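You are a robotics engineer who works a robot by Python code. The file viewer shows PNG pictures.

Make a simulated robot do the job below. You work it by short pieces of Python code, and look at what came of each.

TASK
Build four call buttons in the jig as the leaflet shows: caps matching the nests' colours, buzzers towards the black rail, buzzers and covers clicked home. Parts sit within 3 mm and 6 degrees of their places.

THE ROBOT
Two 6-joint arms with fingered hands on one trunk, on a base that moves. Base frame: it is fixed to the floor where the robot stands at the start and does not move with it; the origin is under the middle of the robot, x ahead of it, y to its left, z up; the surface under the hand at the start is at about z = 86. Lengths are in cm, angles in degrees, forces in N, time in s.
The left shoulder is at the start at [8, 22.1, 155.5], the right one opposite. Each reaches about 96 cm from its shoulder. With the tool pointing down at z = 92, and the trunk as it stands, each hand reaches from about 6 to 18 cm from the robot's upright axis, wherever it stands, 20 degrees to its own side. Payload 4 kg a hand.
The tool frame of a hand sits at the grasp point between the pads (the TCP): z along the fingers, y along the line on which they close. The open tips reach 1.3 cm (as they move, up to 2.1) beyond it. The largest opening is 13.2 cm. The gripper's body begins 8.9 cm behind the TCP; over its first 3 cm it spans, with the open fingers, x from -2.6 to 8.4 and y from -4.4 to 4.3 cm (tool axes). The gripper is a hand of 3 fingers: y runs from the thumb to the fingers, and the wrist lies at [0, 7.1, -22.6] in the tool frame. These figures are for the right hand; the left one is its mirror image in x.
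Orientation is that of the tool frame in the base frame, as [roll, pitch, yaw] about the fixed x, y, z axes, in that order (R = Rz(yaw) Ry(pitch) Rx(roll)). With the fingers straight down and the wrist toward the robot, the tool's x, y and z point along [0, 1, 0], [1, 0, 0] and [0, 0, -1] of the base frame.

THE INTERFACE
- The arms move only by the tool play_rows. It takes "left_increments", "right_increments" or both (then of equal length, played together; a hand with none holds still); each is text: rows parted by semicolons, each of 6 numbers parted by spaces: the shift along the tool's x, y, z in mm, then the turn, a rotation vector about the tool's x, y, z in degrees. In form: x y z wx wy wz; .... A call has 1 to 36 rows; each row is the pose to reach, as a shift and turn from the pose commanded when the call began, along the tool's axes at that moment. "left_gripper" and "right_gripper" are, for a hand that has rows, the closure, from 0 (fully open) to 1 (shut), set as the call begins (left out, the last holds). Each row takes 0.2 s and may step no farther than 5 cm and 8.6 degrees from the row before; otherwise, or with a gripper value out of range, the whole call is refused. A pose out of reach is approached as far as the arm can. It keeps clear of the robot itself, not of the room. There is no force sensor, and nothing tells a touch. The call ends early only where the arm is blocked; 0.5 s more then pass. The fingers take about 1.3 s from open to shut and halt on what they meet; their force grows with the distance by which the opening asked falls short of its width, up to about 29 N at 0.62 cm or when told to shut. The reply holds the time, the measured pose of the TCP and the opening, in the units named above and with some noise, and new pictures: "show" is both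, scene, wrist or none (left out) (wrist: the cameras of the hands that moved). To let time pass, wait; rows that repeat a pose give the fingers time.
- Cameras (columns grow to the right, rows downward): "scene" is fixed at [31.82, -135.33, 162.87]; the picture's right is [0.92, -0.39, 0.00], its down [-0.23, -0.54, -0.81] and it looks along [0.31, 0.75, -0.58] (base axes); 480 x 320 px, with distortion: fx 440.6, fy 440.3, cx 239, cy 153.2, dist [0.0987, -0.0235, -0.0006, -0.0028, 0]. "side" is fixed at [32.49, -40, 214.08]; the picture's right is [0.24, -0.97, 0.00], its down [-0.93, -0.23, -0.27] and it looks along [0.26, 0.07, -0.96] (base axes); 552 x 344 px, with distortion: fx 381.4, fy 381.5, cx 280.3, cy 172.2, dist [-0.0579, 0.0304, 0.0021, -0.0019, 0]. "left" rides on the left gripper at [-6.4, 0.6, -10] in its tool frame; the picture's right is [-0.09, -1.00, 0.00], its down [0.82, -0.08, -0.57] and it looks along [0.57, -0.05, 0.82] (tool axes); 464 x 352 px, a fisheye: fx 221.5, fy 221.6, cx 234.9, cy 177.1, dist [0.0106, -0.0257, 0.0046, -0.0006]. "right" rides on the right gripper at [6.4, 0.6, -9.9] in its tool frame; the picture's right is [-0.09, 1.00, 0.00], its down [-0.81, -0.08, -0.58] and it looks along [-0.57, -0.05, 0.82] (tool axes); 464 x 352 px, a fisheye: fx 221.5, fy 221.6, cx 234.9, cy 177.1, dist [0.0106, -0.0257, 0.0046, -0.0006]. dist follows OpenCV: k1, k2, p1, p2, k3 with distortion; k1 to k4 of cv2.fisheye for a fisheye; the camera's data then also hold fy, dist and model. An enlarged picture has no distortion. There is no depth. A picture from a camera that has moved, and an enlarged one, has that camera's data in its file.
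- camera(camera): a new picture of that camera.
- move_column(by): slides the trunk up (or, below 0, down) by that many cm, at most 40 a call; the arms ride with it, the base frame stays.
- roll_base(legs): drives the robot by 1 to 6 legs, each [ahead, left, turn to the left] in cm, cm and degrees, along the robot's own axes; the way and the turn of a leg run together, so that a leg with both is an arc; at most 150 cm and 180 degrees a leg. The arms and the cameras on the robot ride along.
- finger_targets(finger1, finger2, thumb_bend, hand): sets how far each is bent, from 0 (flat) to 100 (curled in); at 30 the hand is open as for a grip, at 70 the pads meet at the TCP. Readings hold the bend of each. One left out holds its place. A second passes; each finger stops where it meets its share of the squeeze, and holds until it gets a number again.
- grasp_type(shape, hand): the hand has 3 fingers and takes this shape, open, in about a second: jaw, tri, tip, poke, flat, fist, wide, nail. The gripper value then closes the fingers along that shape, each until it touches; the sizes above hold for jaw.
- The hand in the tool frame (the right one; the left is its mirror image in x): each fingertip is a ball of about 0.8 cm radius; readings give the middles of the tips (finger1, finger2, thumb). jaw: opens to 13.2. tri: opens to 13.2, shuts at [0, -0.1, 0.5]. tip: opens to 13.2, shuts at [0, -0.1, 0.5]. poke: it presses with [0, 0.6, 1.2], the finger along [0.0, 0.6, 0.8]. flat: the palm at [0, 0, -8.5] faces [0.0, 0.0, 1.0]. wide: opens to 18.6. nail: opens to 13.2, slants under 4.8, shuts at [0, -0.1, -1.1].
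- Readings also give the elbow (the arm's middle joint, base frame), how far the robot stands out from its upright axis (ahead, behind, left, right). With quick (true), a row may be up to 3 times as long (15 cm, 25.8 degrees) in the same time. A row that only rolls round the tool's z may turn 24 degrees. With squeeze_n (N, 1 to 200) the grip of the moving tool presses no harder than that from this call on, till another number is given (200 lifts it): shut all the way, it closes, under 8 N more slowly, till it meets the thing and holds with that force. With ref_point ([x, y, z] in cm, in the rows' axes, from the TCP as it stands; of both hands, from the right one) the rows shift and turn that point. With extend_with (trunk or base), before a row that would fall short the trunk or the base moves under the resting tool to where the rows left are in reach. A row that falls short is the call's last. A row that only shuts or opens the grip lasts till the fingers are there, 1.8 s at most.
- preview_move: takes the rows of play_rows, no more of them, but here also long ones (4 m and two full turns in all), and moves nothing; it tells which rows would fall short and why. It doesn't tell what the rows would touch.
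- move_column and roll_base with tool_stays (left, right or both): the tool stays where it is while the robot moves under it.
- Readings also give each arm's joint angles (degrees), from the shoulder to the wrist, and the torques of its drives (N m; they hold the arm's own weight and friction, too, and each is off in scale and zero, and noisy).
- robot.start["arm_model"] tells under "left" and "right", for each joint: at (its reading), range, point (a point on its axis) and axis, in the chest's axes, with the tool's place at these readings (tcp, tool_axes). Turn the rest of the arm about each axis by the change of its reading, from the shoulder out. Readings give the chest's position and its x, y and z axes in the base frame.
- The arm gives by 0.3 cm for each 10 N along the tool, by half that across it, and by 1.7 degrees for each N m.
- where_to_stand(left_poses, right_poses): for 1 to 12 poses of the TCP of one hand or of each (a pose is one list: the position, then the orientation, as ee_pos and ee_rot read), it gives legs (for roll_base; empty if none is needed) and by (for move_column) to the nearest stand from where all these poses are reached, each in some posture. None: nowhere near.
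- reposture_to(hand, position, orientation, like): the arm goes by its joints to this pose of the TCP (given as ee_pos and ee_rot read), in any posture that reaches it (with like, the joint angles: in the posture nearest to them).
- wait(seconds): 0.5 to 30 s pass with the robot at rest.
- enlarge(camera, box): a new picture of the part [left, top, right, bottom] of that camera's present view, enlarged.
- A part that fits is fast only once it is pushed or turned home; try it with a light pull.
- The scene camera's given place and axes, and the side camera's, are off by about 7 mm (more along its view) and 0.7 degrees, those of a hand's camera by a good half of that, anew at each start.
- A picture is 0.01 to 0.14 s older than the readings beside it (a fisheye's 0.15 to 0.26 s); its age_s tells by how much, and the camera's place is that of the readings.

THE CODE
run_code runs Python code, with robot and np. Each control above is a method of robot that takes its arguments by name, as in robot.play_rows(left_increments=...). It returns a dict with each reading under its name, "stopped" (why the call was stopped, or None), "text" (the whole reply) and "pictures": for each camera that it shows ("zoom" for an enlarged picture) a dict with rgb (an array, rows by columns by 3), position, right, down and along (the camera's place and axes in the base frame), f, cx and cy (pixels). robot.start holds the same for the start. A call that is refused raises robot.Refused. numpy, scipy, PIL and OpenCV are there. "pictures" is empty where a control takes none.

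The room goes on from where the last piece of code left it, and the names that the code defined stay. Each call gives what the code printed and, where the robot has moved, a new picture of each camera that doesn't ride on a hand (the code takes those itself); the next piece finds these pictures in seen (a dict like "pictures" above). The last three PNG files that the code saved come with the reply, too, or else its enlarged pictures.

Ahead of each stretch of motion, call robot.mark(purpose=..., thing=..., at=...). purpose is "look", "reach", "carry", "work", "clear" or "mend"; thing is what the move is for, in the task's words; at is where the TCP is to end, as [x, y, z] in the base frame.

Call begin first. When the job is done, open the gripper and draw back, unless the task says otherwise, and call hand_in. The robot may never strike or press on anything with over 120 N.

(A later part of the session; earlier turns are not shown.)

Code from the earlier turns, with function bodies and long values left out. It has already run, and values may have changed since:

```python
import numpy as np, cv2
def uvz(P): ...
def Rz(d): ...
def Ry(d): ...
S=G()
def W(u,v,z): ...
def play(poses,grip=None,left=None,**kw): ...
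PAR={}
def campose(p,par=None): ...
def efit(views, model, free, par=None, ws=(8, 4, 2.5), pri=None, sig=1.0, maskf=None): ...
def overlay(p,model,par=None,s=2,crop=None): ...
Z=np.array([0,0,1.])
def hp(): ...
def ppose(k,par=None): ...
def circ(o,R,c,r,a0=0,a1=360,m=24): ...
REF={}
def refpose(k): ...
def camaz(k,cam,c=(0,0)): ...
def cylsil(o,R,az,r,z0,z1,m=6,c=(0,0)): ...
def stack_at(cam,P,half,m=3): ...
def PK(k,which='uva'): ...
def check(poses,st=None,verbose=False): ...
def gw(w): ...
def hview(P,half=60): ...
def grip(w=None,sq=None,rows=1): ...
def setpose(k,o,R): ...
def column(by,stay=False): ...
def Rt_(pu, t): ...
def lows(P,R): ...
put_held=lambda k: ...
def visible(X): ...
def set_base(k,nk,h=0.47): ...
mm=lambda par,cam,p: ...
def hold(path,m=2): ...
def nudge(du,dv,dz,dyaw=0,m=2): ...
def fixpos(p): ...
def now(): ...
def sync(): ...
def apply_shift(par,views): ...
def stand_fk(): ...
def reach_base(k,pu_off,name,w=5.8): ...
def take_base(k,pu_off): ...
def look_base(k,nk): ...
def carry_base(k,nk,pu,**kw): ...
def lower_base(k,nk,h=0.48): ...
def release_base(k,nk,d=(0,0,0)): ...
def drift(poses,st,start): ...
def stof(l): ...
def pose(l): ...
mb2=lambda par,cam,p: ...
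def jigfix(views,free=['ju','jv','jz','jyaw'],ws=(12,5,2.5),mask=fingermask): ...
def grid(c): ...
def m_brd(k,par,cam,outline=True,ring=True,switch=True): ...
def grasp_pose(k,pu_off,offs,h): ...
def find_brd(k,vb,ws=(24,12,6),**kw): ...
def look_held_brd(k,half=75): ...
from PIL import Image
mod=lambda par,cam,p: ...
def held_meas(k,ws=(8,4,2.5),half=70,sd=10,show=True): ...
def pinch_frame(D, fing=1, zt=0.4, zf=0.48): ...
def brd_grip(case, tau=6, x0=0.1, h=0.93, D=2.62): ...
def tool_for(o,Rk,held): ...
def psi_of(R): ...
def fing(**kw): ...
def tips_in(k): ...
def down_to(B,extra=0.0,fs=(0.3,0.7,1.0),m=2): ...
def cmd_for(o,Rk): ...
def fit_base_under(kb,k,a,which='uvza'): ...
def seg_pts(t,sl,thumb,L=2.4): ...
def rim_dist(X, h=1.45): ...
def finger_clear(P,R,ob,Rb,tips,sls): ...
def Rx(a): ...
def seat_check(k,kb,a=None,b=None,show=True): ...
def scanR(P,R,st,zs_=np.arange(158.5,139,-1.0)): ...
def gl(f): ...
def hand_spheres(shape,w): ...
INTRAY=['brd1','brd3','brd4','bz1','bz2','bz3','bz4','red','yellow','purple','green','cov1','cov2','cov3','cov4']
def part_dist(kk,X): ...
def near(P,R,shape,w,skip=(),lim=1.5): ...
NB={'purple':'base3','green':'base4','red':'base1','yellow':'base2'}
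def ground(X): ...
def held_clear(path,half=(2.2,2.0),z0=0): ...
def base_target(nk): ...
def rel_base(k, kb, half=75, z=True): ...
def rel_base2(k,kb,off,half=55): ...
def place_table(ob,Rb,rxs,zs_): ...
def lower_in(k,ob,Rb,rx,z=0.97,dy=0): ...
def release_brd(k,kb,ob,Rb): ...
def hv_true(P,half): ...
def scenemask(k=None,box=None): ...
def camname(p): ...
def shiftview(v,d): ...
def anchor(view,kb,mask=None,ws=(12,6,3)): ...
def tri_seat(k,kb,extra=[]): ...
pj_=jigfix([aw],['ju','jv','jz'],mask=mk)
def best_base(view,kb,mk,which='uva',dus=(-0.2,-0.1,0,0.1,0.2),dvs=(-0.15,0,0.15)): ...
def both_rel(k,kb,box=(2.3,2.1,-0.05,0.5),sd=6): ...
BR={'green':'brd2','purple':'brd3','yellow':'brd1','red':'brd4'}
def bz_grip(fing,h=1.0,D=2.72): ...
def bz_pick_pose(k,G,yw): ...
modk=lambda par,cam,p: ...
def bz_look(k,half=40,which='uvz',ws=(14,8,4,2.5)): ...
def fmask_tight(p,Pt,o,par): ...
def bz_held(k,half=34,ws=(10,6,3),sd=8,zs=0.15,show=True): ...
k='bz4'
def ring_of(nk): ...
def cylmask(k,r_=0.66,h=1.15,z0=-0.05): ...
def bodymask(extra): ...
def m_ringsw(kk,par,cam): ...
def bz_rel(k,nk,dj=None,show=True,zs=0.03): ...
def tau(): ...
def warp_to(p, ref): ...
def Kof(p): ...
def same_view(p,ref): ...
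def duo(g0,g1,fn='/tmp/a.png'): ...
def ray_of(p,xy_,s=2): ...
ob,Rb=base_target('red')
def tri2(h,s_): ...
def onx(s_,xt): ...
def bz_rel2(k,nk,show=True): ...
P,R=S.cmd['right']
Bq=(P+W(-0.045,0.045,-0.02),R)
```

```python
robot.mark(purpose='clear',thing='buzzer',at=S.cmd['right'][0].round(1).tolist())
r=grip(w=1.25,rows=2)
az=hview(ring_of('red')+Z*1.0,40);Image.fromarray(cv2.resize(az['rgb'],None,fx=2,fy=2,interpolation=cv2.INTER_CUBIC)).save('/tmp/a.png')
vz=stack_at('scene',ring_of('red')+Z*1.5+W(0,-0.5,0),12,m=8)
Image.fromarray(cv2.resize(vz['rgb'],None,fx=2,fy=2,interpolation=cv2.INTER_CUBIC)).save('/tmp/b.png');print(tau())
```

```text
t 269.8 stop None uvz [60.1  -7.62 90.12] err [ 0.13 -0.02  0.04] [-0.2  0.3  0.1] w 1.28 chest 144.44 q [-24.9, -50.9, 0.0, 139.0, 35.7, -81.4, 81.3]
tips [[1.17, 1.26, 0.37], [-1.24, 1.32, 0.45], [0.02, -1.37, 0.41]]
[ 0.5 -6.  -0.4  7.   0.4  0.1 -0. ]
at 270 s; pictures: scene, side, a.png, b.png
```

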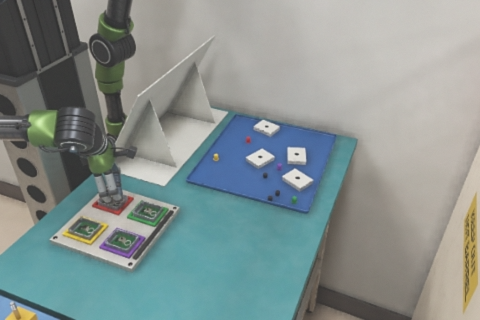

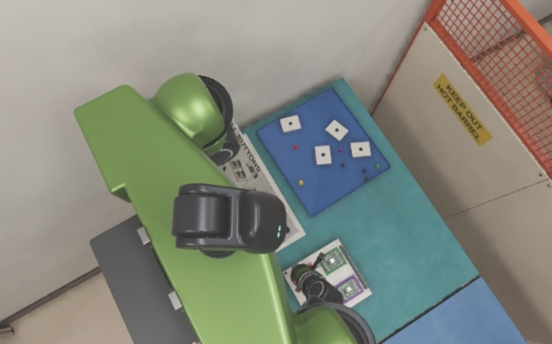

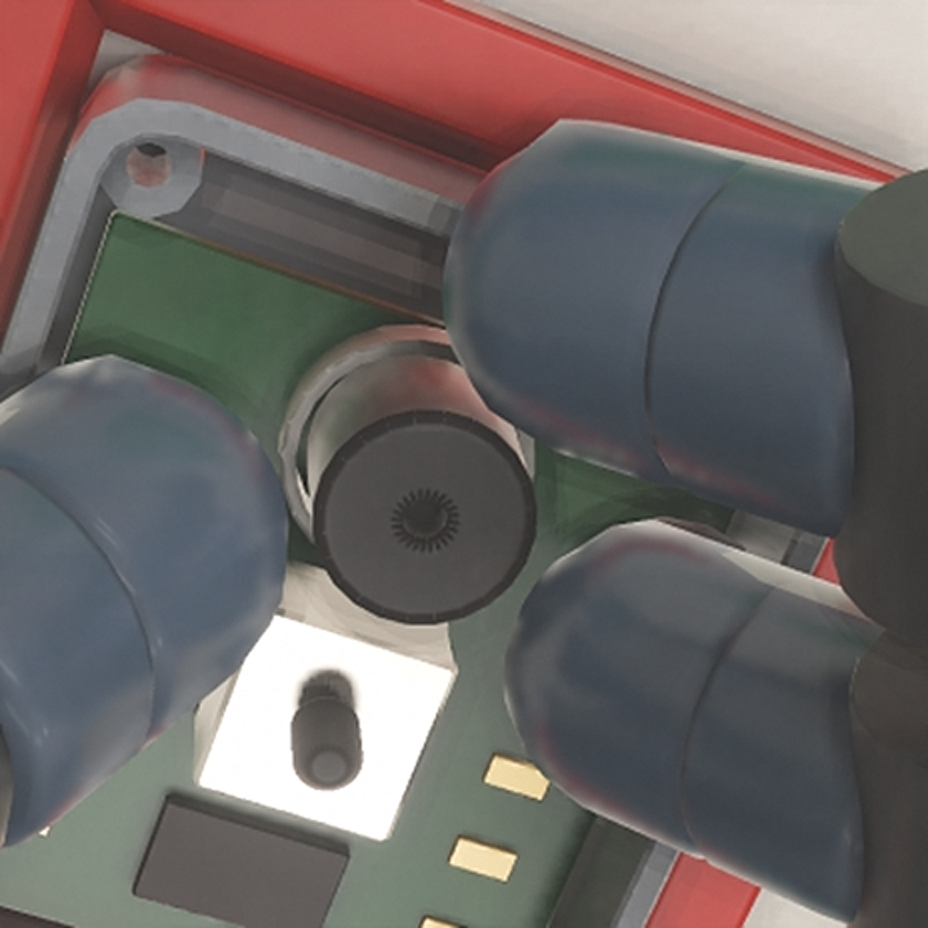

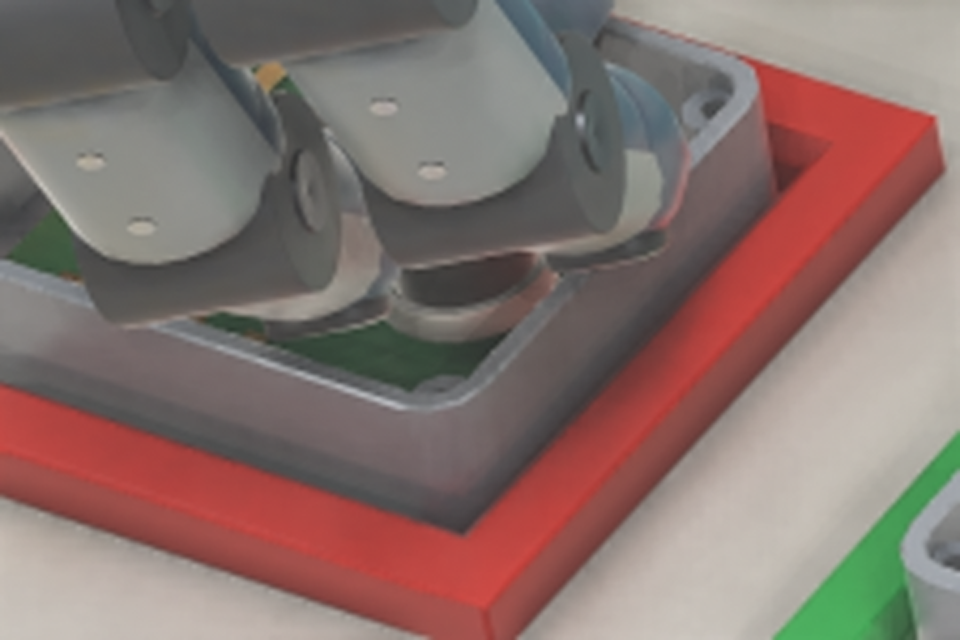

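```python
def m_bztop(k,par,cam):
    o,R=ppose(k,par);az,sl=camaz(k,cam)
    return [circ(o,R,(0,0,par['zh']),par['zr'],az+90,az+270,24),circ(o,R,(0,0,par['zh']),par['zr'],az-70,az+70,16)]+cylsil(o,R,az,par['zr'],0.4,par['zh']-0.05)
def bz_seat(k,nk,show=True,h0=0.55):
    kr=BR[nk];kb=NB[nk];setpose(k,ring_of(nk)+Z*h0,Rz(-45.7));mk=bodymask(cylmask(k))
    aw=hview(ppose(kb)[0]+Z*1.2,115);pj=jigfix([aw],['ju','jv','jz'],mask=mk)
    az=hview(ring_of(nk)+Z*1.0,34);P0_=dict(PAR)
    for x in 'uvz':P0_[kr+'_'+x]+=pj['j'+x]-PAR['j'+x]
    P0_[kr+'_z']=87.75+pj['jz']-PAR['jz']
    def msw(p_,cam,p): 
        E=m_ringsw(kr,p_,cam);return E[:-1]
    REF[kr]=ppose(kr,P0_);pb,_=efit([az],msw,PK(kr,'uv'),par=P0_,ws=(10,6,3),maskf=mk);REF.pop(kr)
    print('board',[round(pb[kr+'_'+x]-P0_[kr+'_'+x],3) for x in 'uv'],efit.info)
    obr,Rbr=ppose(kr,pb);rg=obr+Rbr@np.array([1.46,0,-0.36]);Rb=Rz(-45.7)
    setpose(k,rg+Z*h0,Rb)
    for x in ['u','v','z','a','rx','ry']:pb[k+'_'+x]=PAR[k+'_'+x]
    REF[k]=ppose(k);mdl=lambda p_,cam,p:m_bztop(k,p_,cam)
    p1,_=efit([az],mdl,PK(k,'uvz'),par=pb,ws=(16,10,5,3),maskf=fmask_tight);print('free',(Rb.T@(ppose(k,p1)[0]-rg)).round(3),efit.info)
    p2,_=efit([az],mdl,PK(k,'z'),par=pb,ws=(16,10,5,3),maskf=fmask_tight);print('on axis',(Rb.T@(ppose(k,p2)[0]-rg)).round(3),efit.info);REF.pop(k)
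    def mdl2(p_,cam,p):
        P_,T_=circ(obr,Rbr,(1.46,0,p_['rh']),p_['ri'],m=50);return msw(p_,cam,p)+[(P_,T_)]+m_bztop(k,p_,cam)
    if show: Image.fromarray(overlay(az,mdl2,p1,2)).save('/tmp/a.png')
    for x in ['u','v','z']:PAR[k+'_'+x]=p1[k+'_'+x]
    P,R=now();print('tips',[(Rb.T@(P+R@np.array(t)-rg)).round(2).tolist() for t in S.r['right_fingertips']],'tau',tau())
    return rg
PAR['brd4_u']-=0.085;PAR['brd4_v']-=0.01
rg=bz_seat(k,'red')
```

```text
jig shift {'ju': -0.05, 'jv': -0.072, 'jz': -0.105} [(77, 0.09)]
board [np.float64(-0.039), np.float64(-0.017)] [(16, 0.17)]
free [0.123 0.07  0.919] [(44, 0.35)]
on axis [0.    0.    0.604] [(27, 0.38)]
tips [[1.78, -0.24, 2.74], [-0.29, -1.38, 2.25], [-0.38, 1.59, 2.27]] tau [ 0.5 -6.  -0.4  7.   0.4  0.1 -0. ]
at 270 s; pictures: a.png
```

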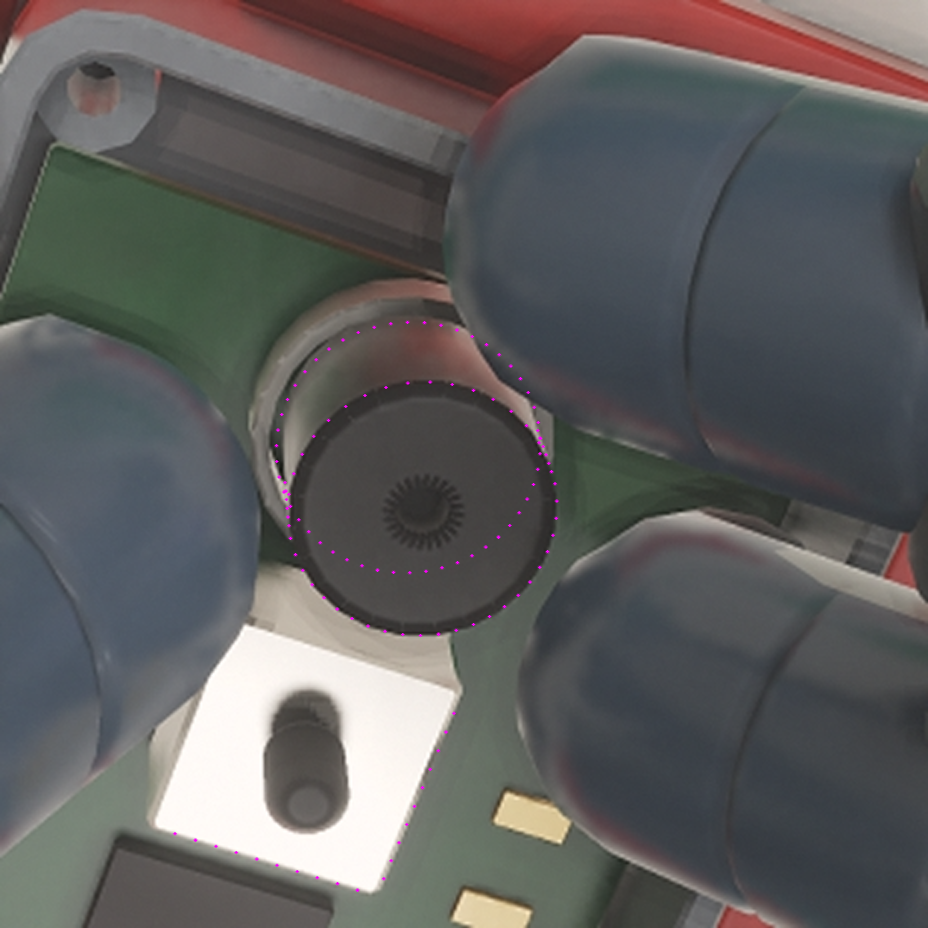

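```python
def enh(g,gam=0.75,s=2): return cv2.resize(np.clip((g/255.)**gam*1.1*255,0,255).astype(np.uint8),None,fx=s,fy=s,interpolation=cv2.INTER_CUBIC)
zz=[hview(ring_of('red')+Z*1.2,15) for i in range(1)][0]
Image.fromarray(enh(zz['rgb'],0.7)).save('/tmp/a.png')
vz=stack_at('scene',ring_of('red')+Z*1.0,6,m=12);Image.fromarray(enh(vz['rgb'],0.7)).save('/tmp/b.png')
az=hview(ring_of('red')+Z*1.0,34);REF[k]=ppose(k)
p3,sd3=efit([az],lambda p_,cam,p:m_bztop(k,p_,cam),PK(k,['u','v','z','rx','ry']),ws=(6,3,2),maskf=fmask_tight);REF.pop(k)
o,Rk=ppose(k,p3);print((Rb.T@(o-rg)).round(3),(Rb.T@(o+1.11*Rk[:,2]-rg)).round(3),p3[k+'_rx'],p3[k+'_ry'],efit.info,sd3)
```

```text
[0.038 0.007 0.813] [0.091 0.049 1.921] -2.2039316211870634 2.726519367304968 [(44, 0.15)] {'bz4_u': np.float64(0.030276910248158085), 'bz4_v': np.float64(0.01700297589790855), 'bz4_z': np.float64(0.040104744253765034), 'bz4_rx': np.float64(0.6580821171436458), 'bz4_ry': np.float64(1.067212213540659)}
at 270 s; pictures: a.png, b.png
```

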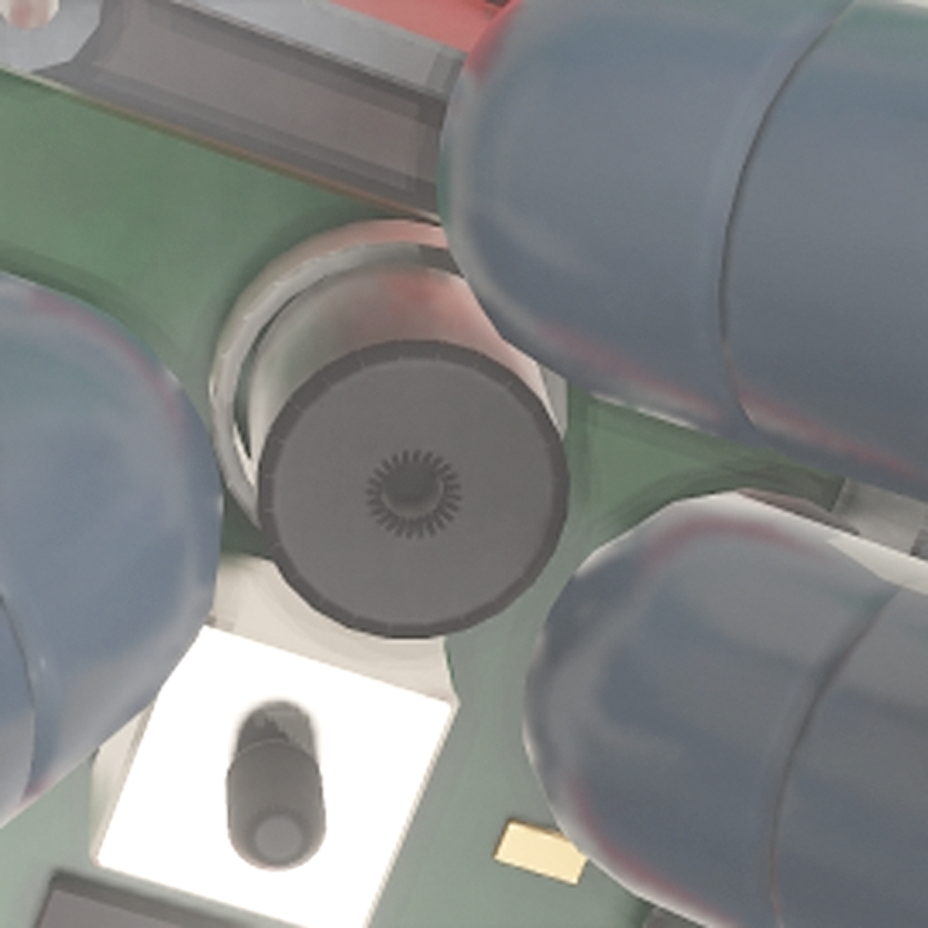

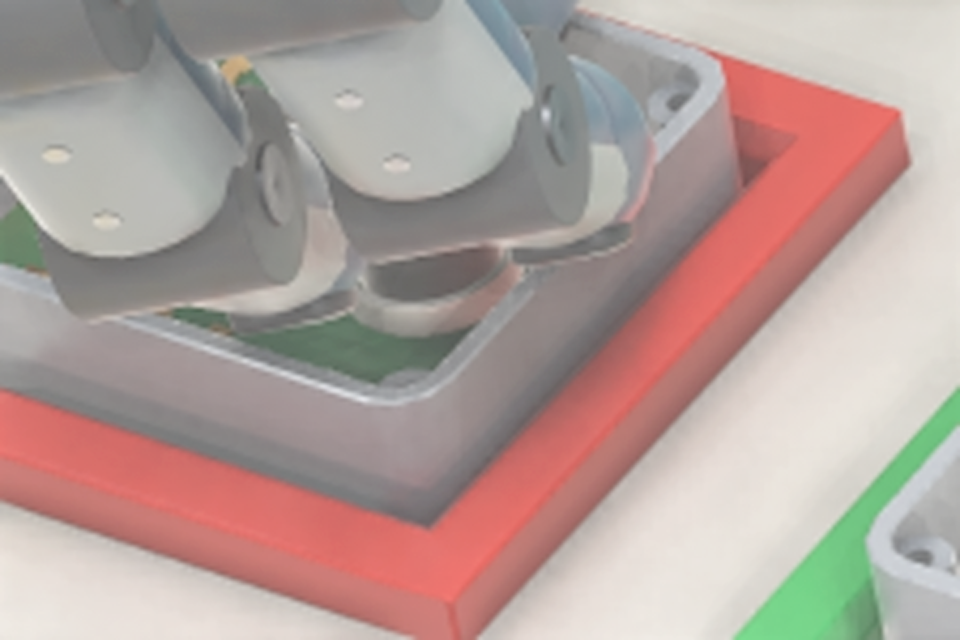

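```python
def press_pose(rg,fingr,zc,R=None):
    # TCP pose (cmd frame) that puts the middle between the shut thumb and finger over rg, ball centres zc over the base bottom
    Rt=hp()[1];mid=np.array([0.6 if fingr==1 else -0.6,-0.05,0.45])
    return (rg+Z*zc-Rt@mid,S.cmd['right'][1])
rg2=rg+W(0.04,0.02,0)
A_=press_pose(rg2,2,2.85);Bp=press_pose(rg2,2,1.62)
print(uvz(A_[0]-S.cmd['right'][0]).round(2))
robot.mark(purpose='work',thing='buzzer',at=Bp[0].round(1).tolist())
P,R=S.cmd['right']
r=play([(P+(A_[0]-P)*np.array([.4,.4,.7]),R),A_,A_])
path=[A_]+[(A_[0]+(Bp[0]-A_[0])*f,R) for f in (0.2,0.4,0.6,0.8,1.0)]
r=play(hold(path),grip=1.0,squeeze_n=200);print(tau(),r['right_fingertips'])
rg=bz_seat(k,'red')
vz=stack_at('scene',ring_of('red')+Z*1.0,12,m=8);Image.fromarray(enh(vz['rgb'],0.7)).save('/tmp/b.png')
```

```text
[ 0.37 -0.12  0.61]
t 270.8 stop None uvz [60.58 -7.71 90.81] err [ 0.22 -0.07  0.13] [-0.2  0.3  0.1] w 1.35 chest 144.44 q [-22.5, -50.5, 0.0, 139.9, 35.8, -83.8, 80.1]
t 273.5 stop None uvz [60.62 -7.71 90.27] err [ 0.25 -0.1   0.82] [-0.3  0.3  0.2] w 0.02 chest 144.54 q [-22.7, -50.1, 0.0, 138.9, 35.8, -83.3, 79.9]
[-0.2 -7.5 -0.5 -0.8 -0.5 -0.2  0.2] [[1.19, 0.29, 0.37], [-1.26, 0.42, 0.39], [0.01, -0.34, 0.1]]
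jig shift {'ju': -0.158, 'jv': -0.126, 'jz': -0.835} [(75, 0.25)]
board [np.float64(-0.122), np.float64(68.533)] [(0, None)]
free [-0.    0.    0.55] [(0, None)]
on axis [-0.    0.    0.55] [(0, None)]
tips [[1.93, -67.97, 2.77], [-0.15, -69.19, 2.33], [0.57, -67.94, 2.77]] tau [-0.2 -7.5 -0.5 -0.8 -0.5 -0.2  0.2]
at 273 s; pictures: scene, side, a.png, b.png
```

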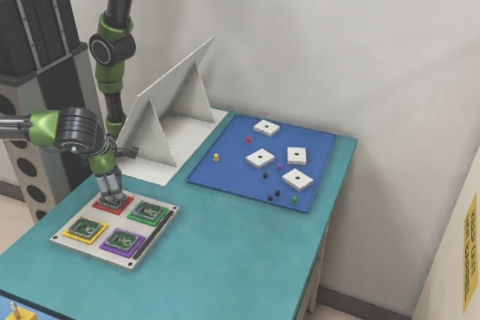

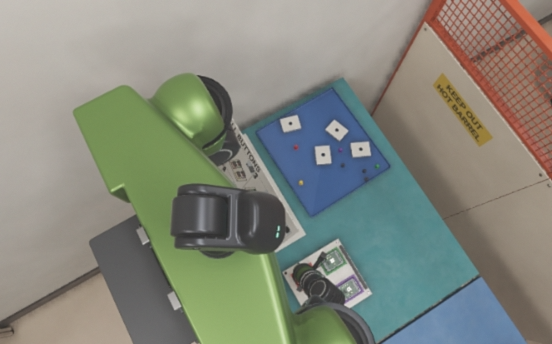

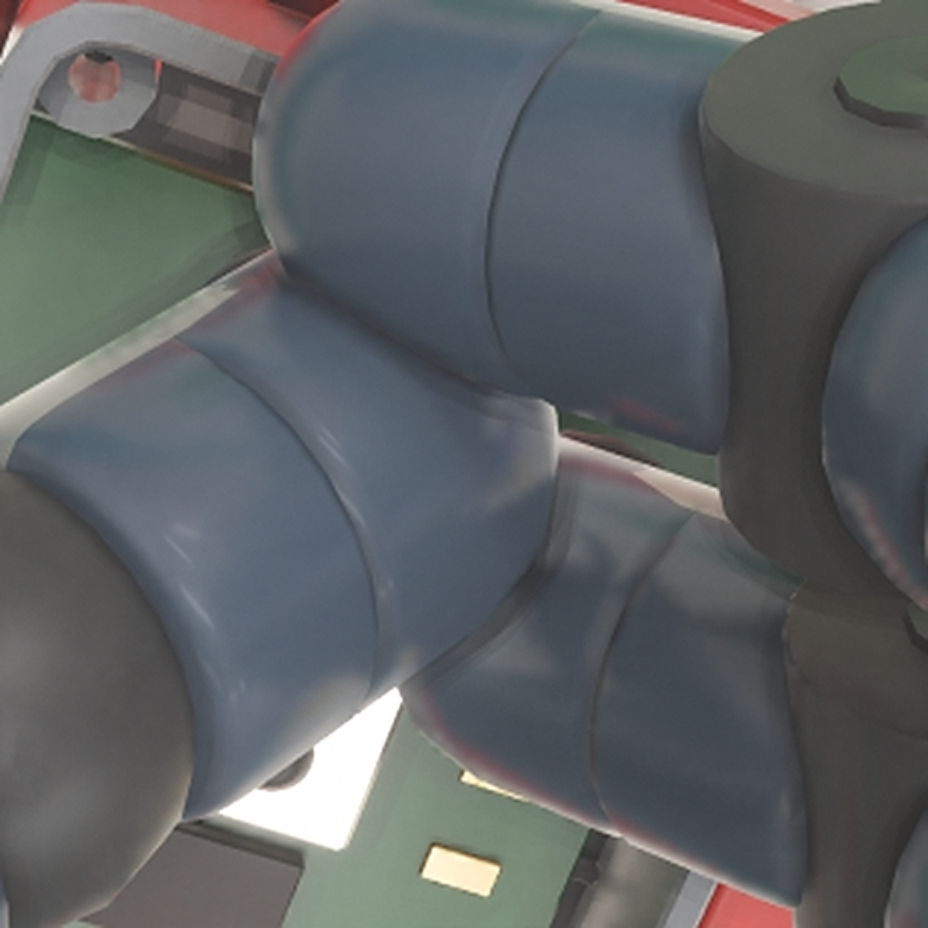

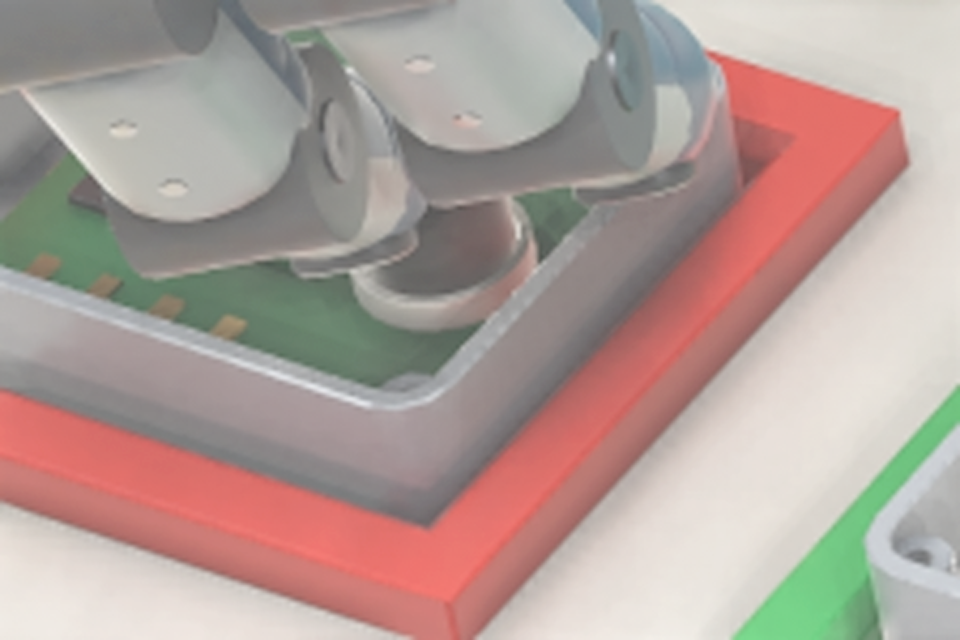

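```python
P,R=S.cmd['right'];Bq=(P+W(-0.25,0,1.6),R)
robot.mark(purpose='clear',thing='buzzer',at=Bq[0].round(1).tolist())
r=play([(P+W(0,0,0.55),R),(P+W(0,0,1.1),R)])
r=play(hold([(P+W(-0.15,0,1.45),R),Bq]),grip=gw(1.4));print(tau(),r['right_fingertips'])
rg=bz_seat(k,'red')
az=hview(ring_of('red')+Z*1.0,34);REF[k]=ppose(k)
p3,sd3=efit([az],lambda p_,cam,p:m_bztop(k,p_,cam),PK(k,['u','v','z','rx','ry']),ws=(6,3,2),maskf=fmask_tight);REF.pop(k)
o,Rk=ppose(k,p3);print((Rb.T@(o-rg)).round(3),(Rb.T@(o+1.11*Rk[:,2]-rg)).round(3),p3[k+'_rx'],p3[k+'_ry'],efit.info)
vz=stack_at('scene',ring_of('red')+Z*1.0,12,m=8);Image.fromarray(enh(vz['rgb'],0.7)).save('/tmp/b.png')
```

```text
t 274.6 stop None uvz [60.52 -7.8  90.72] err [ 0.12 -0.09  0.17] [-0.3  0.3  0.1] w 0.02 chest 144.58 q [-22.9, -50.4, 0.0, 139.6, 35.7, -83.5, 80.3]
t 275.6 stop None uvz [60.13 -7.67 91.08] err [0.12 0.1  0.03] [-0.2  0.3  0.1] w 1.42 chest 144.59 q [-23.9, -50.9, 0.0, 140.5, 35.7, -83.2, 81.3]
[ 0.6 -5.9 -0.3  7.2  0.4  0.1 -0. ] [[1.17, 1.56, 0.49], [-1.24, 1.61, 0.47], [-0.08, -1.58, 0.38]]
jig shift {'ju': -0.063, 'jv': -0.118, 'jz': -0.025} [(92, 0.21)]
board [np.float64(0.0), np.float64(0.0)] [(0, None)]
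free [-0.046  0.22   0.848] [(39, 0.24)]
on axis [ 0.    -0.     0.608] [(6, 0.68)]
tips [[2.03, -0.6, 3.55], [-0.06, -1.72, 3.16], [-0.47, 1.65, 3.16]] tau [ 0.6 -5.9 -0.3  7.2  0.4  0.1 -0. ]
[-0.133  0.177  0.722] [-0.083  0.197  1.831] -1.0125730000146365 2.595645891070613 [(36, 0.1)]
at 276 s; pictures: scene, side, a.png, b.png
```

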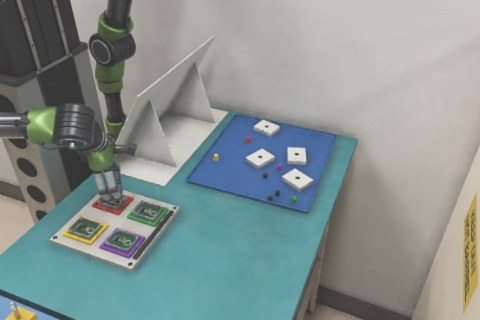

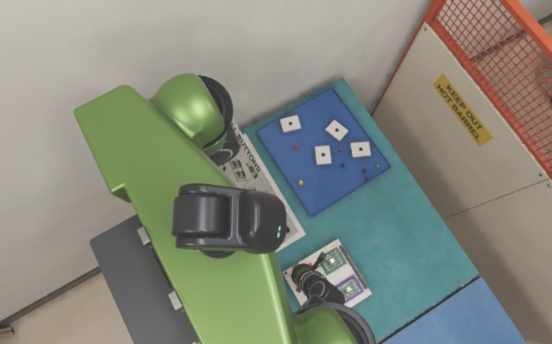

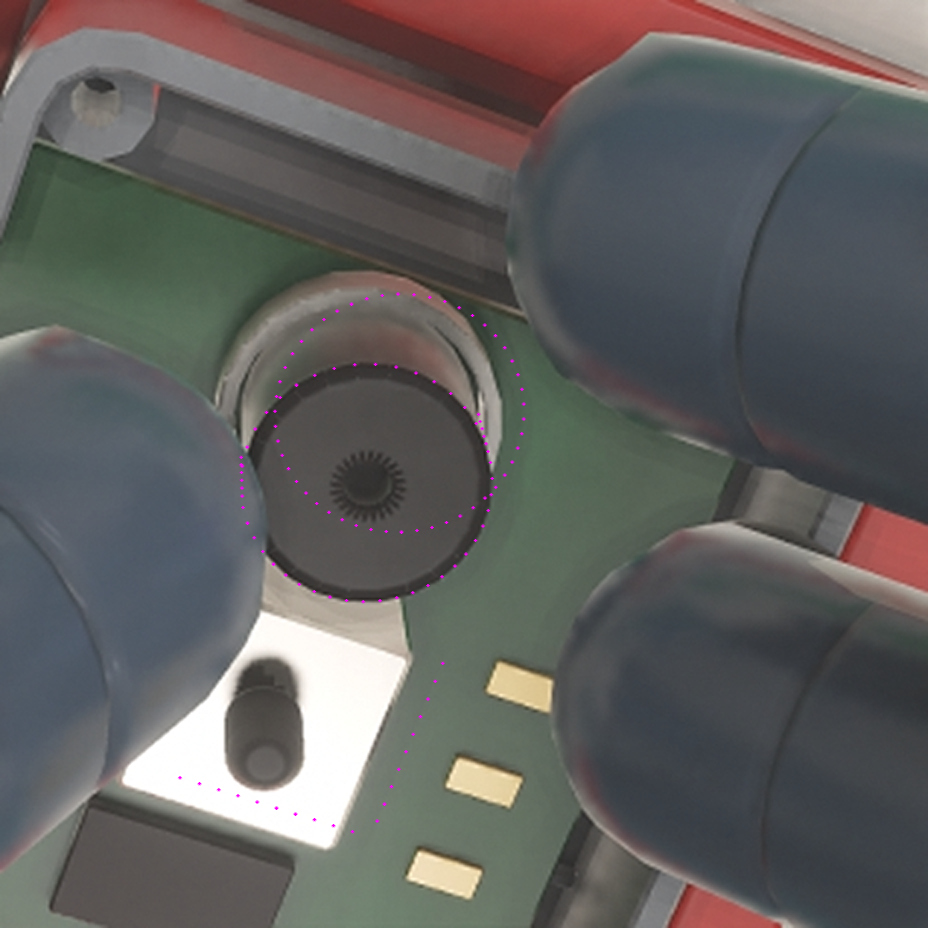

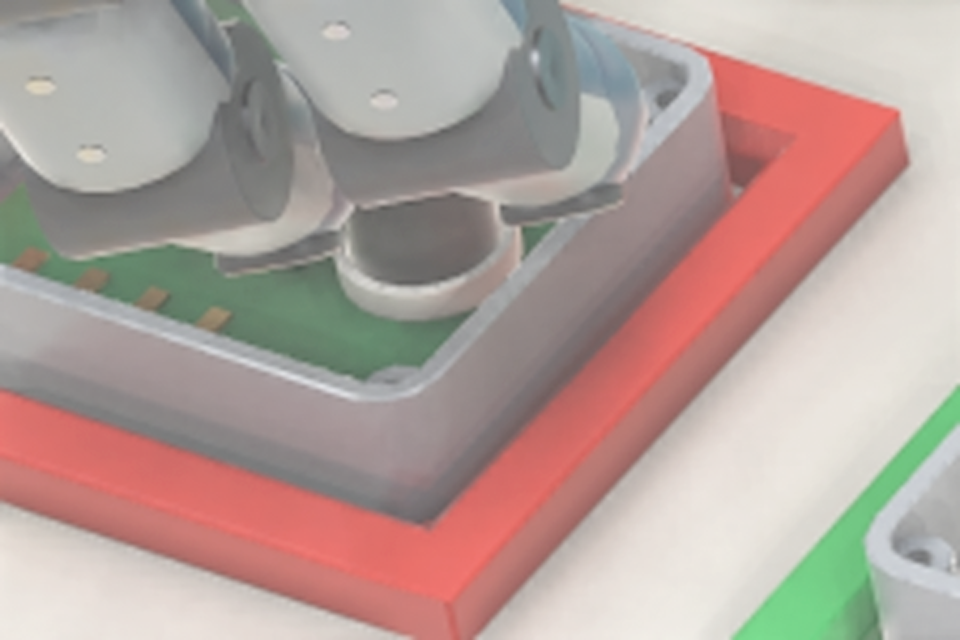

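```python
def m_ringout(kk,par,cam):
    o,R=ppose(kk,par);o0,R0_=refpose(kk)
    c0=o0+R0_@np.array([par['rx'],0,0]);d=R0_.T@(cam-c0);azr=np.degrees(np.arctan2(d[1],d[0]))
    P,T=circ(o,R,(par['rx'],0,par['pt']),par['ro'],azr-80,azr+80,40);return [(P,T,'grey',5,-np.cross(T,Z))]
def bz_seat(k,nk,show=True,h0=0.55,d0=(0,0),upd_=True):
    kr=BR[nk];kb=NB[nk];setpose(k,ring_of(nk)+W(*d0,h0),Rz(-45.7));mk=bodymask(cylmask(k,0.7))
    aw=hview(ppose(kb)[0]+Z*1.2,115);pj=jigfix([aw],['ju','jv','jz'],mask=mk)
    dj=W(*[pj['j'+x]-PAR['j'+x] for x in 'uvz'])
    az=hview(ring_of(nk)+Z*1.0+dj,34);P0_=dict(PAR)
    for x,e in zip('uvz',(*d0,0)):P0_[kr+'_'+x]+=pj['j'+x]-PAR['j'+x]+e
    P0_[kr+'_z']=87.75+pj['jz']-PAR['jz'];setpose(k,ring_of(nk)+W(*d0,h0)+dj,Rz(-45.7));mk=bodymask(cylmask(k,0.62,z0=0.3))
    msw=lambda p_,cam,p:m_ringsw(kr,p_,cam)[:-1]+m_ringout(kr,p_,cam)
    REF[kr]=ppose(kr,P0_);pb,_=efit([az],msw,PK(kr,'uv'),par=P0_,ws=(18,10,6,3),maskf=mk);REF.pop(kr)
    db=[pb[kr+'_'+x]-P0_[kr+'_'+x]+e for x,e in zip('uv',d0)];print('board moved',np.round(db,3),efit.info)
    if efit.info[0][0]<8: return None
    obr,Rbr=ppose(kr,pb);rg=obr+Rbr@np.array([1.46,0,-0.36]);Rb=Rz(-45.7)
    setpose(k,rg+Z*h0,Rb)
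    for x in ['u','v','z','a','rx','ry']:pb[k+'_'+x]=PAR[k+'_'+x]
    REF[k]=ppose(k);mdl=lambda p_,cam,p:m_bztop(k,p_,cam)
    p1,_=efit([az],mdl,PK(k,'uvz'),par=pb,ws=(16,10,5,3),maskf=fmask_tight);print('free',(Rb.T@(ppose(k,p1)[0]-rg)).round(3),efit.info)
    p3,_=efit([az],mdl,PK(k,['u','v','z','rx','ry']),par=p1,ws=(6,3,2),maskf=fmask_tight);o,Rk=ppose(k,p3);print('full',(Rb.T@(o-rg)).round(3),'top',(Rb.T@(o+1.11*Rk[:,2]-rg)).round(3),round(p3[k+'_rx'],1),round(p3[k+'_ry'],1),efit.info)
    p2,_=efit([az],mdl,PK(k,'z'),par=pb,ws=(16,10,5,3),maskf=fmask_tight);print('on axis',(Rb.T@(ppose(k,p2)[0]-rg)).round(3),efit.info);REF.pop(k)
    def mdl2(p_,cam,p):
        P_,T_=circ(obr,Rbr,(1.46,0,p_['rh']),p_['ri'],m=50);return msw(p_,cam,p)+[(P_,T_)]+m_bztop(k,p_,cam)
    if show: Image.fromarray(overlay(az,mdl2,p2,2)).save('/tmp/a.png')
    if upd_: PAR[kr+'_u']+=db[0];PAR[kr+'_v']+=db[1]
    P,R=now();print('tips',[(Rb.T@(P+R@np.array(t)-rg)).round(2).tolist() for t in S.r['right_fingertips']],'tau',tau())
    return rg
rg=bz_seat(k,'red',d0=(-0.14,0.15))
```

```text
jig shift {'ju': -0.058, 'jv': -0.116, 'jz': -0.017} [(87, 0.18)]
board moved [-0.131  0.168] [(48, 0.2)]
free [0.082 0.049 0.856] [(37, 0.23)]
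full [-0.001  0.002  0.734] top [0.046 0.026 1.843] -1.2 2.4 [(36, 0.07)]
on axis [0.    0.    0.627] [(32, 0.21)]
tips [[2.16, -0.77, 3.54], [0.06, -1.89, 3.15], [-0.34, 1.48, 3.16]] tau [ 0.6 -5.9 -0.3  7.2  0.4  0.1 -0. ]
at 276 s; pictures: a.png
```

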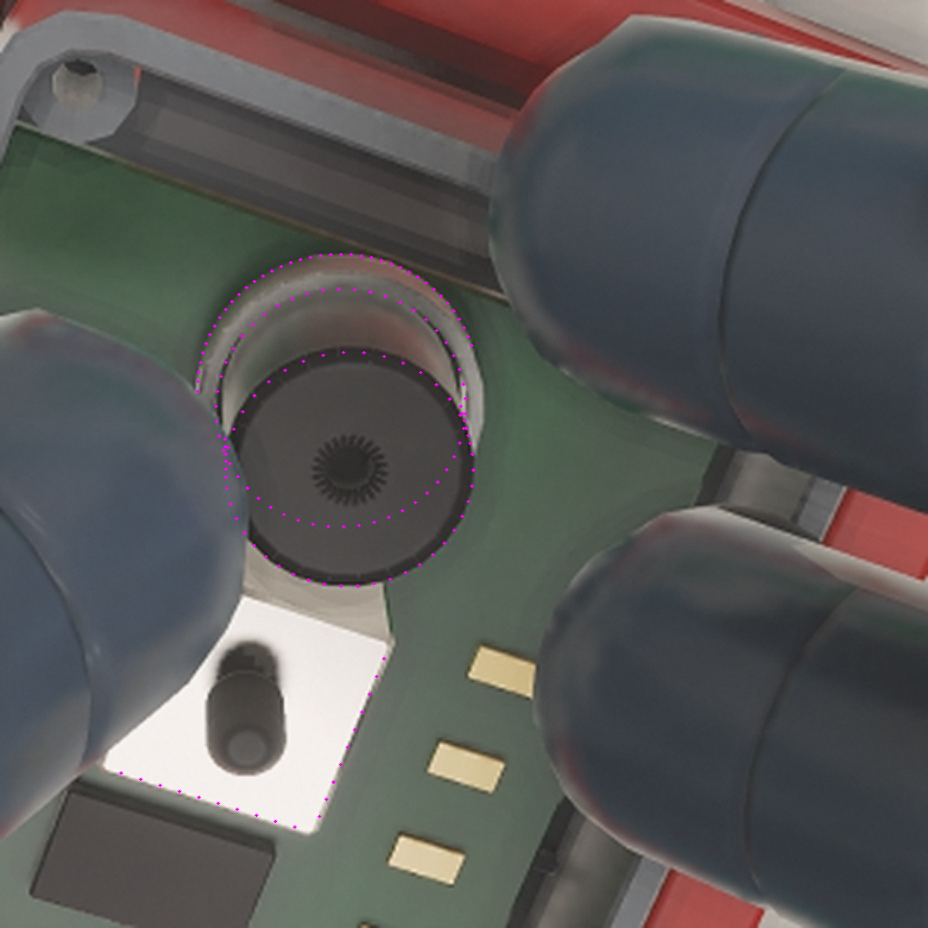

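```python
INTRAY=[x for x in INTRAY if x!='bz4'] if isinstance(INTRAY,list) else {x:INTRAY[x] for x in INTRAY if x!='bz4'} if isinstance(INTRAY,dict) else set(INTRAY)-{'bz4'}
print(INTRAY)
BZ={'red':'bz4'};setpose('bz4',ring_of('red')+Z*0.55,Rz(-45.7))
v1=stack_at('scene',ppose('bz3')[0]+Z*0.5,22,m=6);v2=stack_at('side',ppose('bz3')[0]+Z*0.5,22,m=6)
def gridov(v,us,vs_,z,fn):
    im=enh(v['rgb'],0.8);o_,Rc=campose(v)
    for vv in vs_:
        X=np.array([W(uu,vv,z) for uu in us])
        for x,y in (pj_(o_,Rc,v,X)+.5)*2-.5: cv2.circle(im,(int(x),int(y)),2,(255,0,255),-1)
    Image.fromarray(im).save(fn)
gridov(v1,np.arange(90,99,1.),[7,8,9],86.45,'/tmp/a.png');gridov(v2,np.arange(90,99,1.),[7,8,9],86.45,'/tmp/b.png')
```

```text
['bz1', 'bz2', 'bz3', 'red', 'yellow', 'purple', 'green', 'cov1', 'cov2', 'cov3', 'cov4']
at 276 s; pictures: a.png, b.png
```

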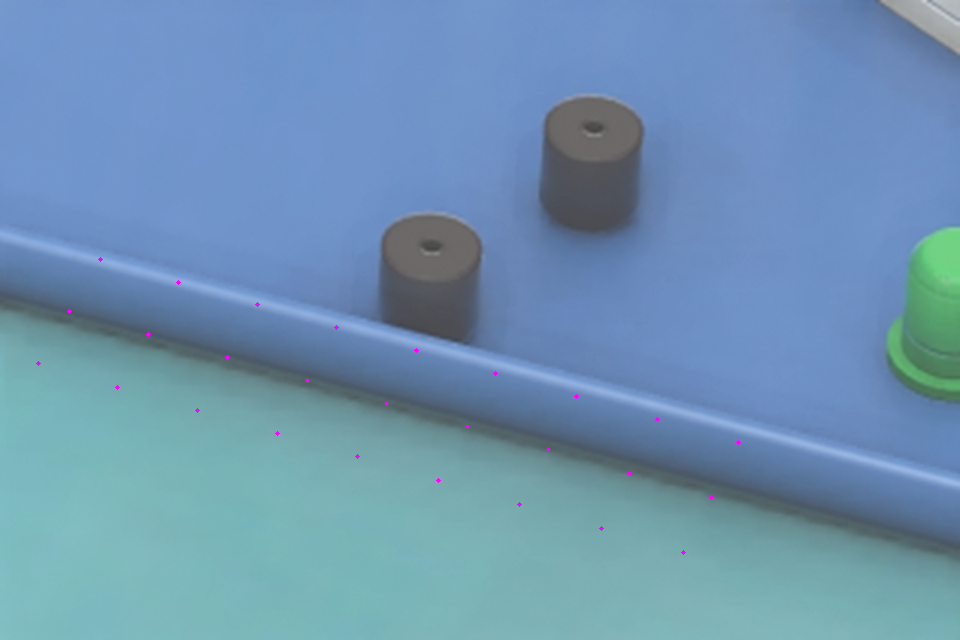

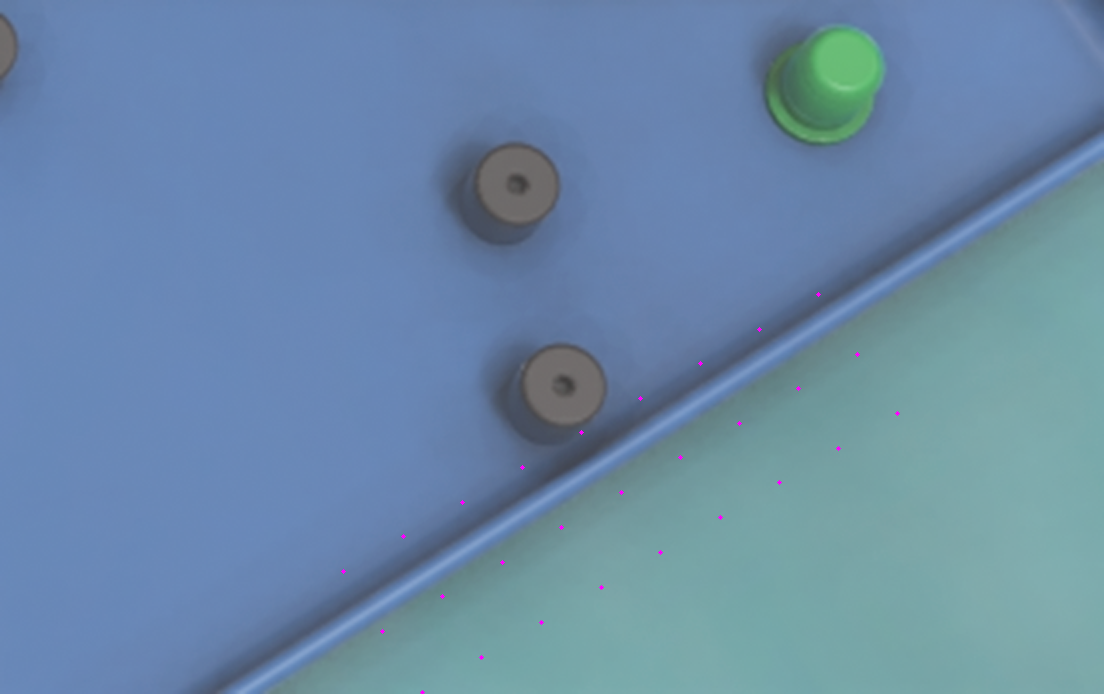

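```python
zs_=np.arange(158.5,139,-1.5);print(' '*22,' '.join('%4.0f'%z for z in zs_))
for kk,fg,yws in [('bz1',2,(0,30)),('bz2',2,(0,30)),('bz3',1,(-85,)),('bz1',1,(0,-30,-60)),('bz2',1,(0,-30,-60))]:
    for yw in yws:
        P,R=bz_pick_pose(kk,bz_grip(fg),yw);print('%s f%d yaw%4d psi%4.0f'%(kk,fg,yw,psi_of(R)),' ',scanR(P,R,S.st,zs_),near(P,R,'jaw',1.4,(kk,),1.0))
for nk,fg in [('green',2),('purple',1),('yellow',1)]:
    P,R=tool_for(ring_of(nk)+Z*1.4,Rb@Ry(-9),bz_grip(fg));print('%-6s f%d      psi%4.0f'%(nk,fg,psi_of(R)),' ',scanR(P,R,S.st,zs_))
```

```text
158  157  156  154  152  151  150  148  146  145  144  142  140
bz1 f2 yaw   0 psi -64    9.7  8.5  7.6  6.9  6.4  5.8  5.4  5.2  5.2  5.4  5.6  5.9  6.2 {}
bz1 f2 yaw  30 psi -34    9.9  9.9  9.3  7.9  7.0  6.0  5.2  4.7  4.4  4.3  4.4  4.8  5.2 {}
bz2 f2 yaw   0 psi -64    9.9  9.9  9.9  9.9  9.1  8.4  7.9  7.5  7.4  7.4  7.6  8.0  8.3 {'bz3': 0.14, 'green': 0.56}
bz2 f2 yaw  30 psi -34      r    r  9.9  9.9  9.9  9.5  8.6  7.9  7.5  7.2  7.2  7.4    j {'bz3': 0.94, 'green': 0.52}
bz3 f1 yaw -85 psi -21    9.9  9.9  9.9  9.9  9.6  8.9  8.3  7.9    j    j    j    j    j {}
bz1 f1 yaw   0 psi  64      r    r    r  9.9  7.7  5.9    j    j    j    j    j    j    j {}
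bz1 f1 yaw -30 psi  34      r    r    r  9.9  8.4    j    j    j    j    j    j    j    j {}
bz1 f1 yaw -60 psi   4      r    r  9.9  8.9  7.5  6.5    j    j    j    j    j    j    j {}
bz2 f1 yaw   0 psi  64      r    r    r    r  9.9  9.1  7.9    j    j    j    j    j    j {'bz3': -0.16}
bz2 f1 yaw -30 psi  34      r    r    r    r  9.9  9.9    j    j    j    j    j    j    j {'bz3': -0.13, 'green': 0.42}
bz2 f1 yaw -60 psi   4      r    r    r  9.9  9.9  9.9    j    j    j    j    j    j    j {'bz3': 0.62, 'green': 0.7}
green  f2      psi -64    9.9  9.9  9.9  9.9  9.9  9.9  9.9  9.9  9.9  9.9  9.9  9.9  9.9
purple f1      psi  65    9.9  9.9  9.9  9.9  9.9  9.9  9.9  9.9  9.9    j    j    j    j
yellow f1      psi  65    9.9  9.9  9.9  9.9  9.9  9.9  9.9  9.9  9.9  9.9    j    j    j
at 276 s; pictures: none, as the robot has not moved
```

```python
S.st=(*S.st[:3],S.r['chest position'][2])
P,R=S.cmd['right'];by=152-S.st[3]
check([(P+Z*by,R)],(*S.st[:3],152.))
robot.mark(purpose='clear',thing='buzzer',at=(P+Z*by).round(1).tolist())
r=column(by)
def bz_scene(nk,k,show=True,fn='/tmp/a.png',half=10):
    kr=BR[nk];vs=stack_at('scene',ring_of(nk)+Z*1.1,half,m=10)
    P0_=dict(PAR);P0_[kr+'_z']=87.75
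    def mring(par,cam,p):
        o,R=ppose(kr,par);o0,R0_=refpose(kr);d=R0_.T@(cam-o0);azr=np.degrees(np.arctan2(d[1],d[0]))
        P,T=circ(o,R,(par['rx'],0,par['pt']),par['ro'],azr-70,azr+70,24);E=[(P,T,'grey',5,-np.cross(T,Z))]
        P,T=circ(o,R,(par['rx'],0,par['rh']),par['ri'],azr-60,azr+60,24);E.append((P,T,'lum',8,np.cross(T,Z)));return E
    REF[kr]=ppose(kr,P0_);pb,_=efit([vs],mring,PK(kr,'uv'),par=P0_,ws=(16,10,5),maskf=scenemask());REF.pop(kr)
    print('ring',[round(pb[kr+'_'+x]-P0_[kr+'_'+x],3) for x in 'uv'],efit.info)
    obr,Rbr=ppose(kr,pb);rg=obr+Rbr@np.array([1.46,0,-0.36]);setpose(k,rg+Z*0.6,Rz(-45.7))
    for x in ['u','v','z','a','rx','ry']:pb[k+'_'+x]=PAR[k+'_'+x]
    def mtop(par,cam,p):
        o,R=ppose(k,par);az,sl=camaz(k,cam);return [circ(o,R,(0,0,par['zh']),par['zr'],az+100,az+260,24)]
    REF[k]=ppose(k);p2,_=efit([vs],mtop,PK(k,'z'),par=pb,ws=(16,10,5),maskf=scenemask());REF.pop(k)
    print('buzzer bottom over base bottom',round(p2[k+'_z']-rg[2],3),efit.info);setpose(k,ring_of(nk)+Z*0.55,Rz(-45.7))
    if show:
        REF[kr]=ppose(kr,p2);Image.fromarray(overlay(vs,lambda p_,cam,p:mring(p_,cam,p)+m_bztop(k,p_,cam),p2,2)).save(fn);REF.pop(kr)
    return vs
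vs=bz_scene('red','bz4');Image.fromarray(enh(vs['rgb'])).save('/tmp/b.png')
```

```text
1 rows; leaflet 6.2 wall 50.9 self 9.1 jmargin 6.8 J4min 140 low 95.7 tilt 11 dq 0
t 277.1 stop None uvz [60.22 -7.71 98.39] err [ 0.15  0.01 -0.07] [-0.   0.1  0.1] w 1.43 chest 151.73 q [-23.9, -51.0, 0.0, 140.4, 35.8, -83.0, 81.1]
ring [np.float64(0.02), np.float64(0.015)] [(35, 0.09)]
buzzer bottom over base bottom 0.604 [(19, 0.22)]
at 277 s; pictures: scene, side, a.png, b.png
```

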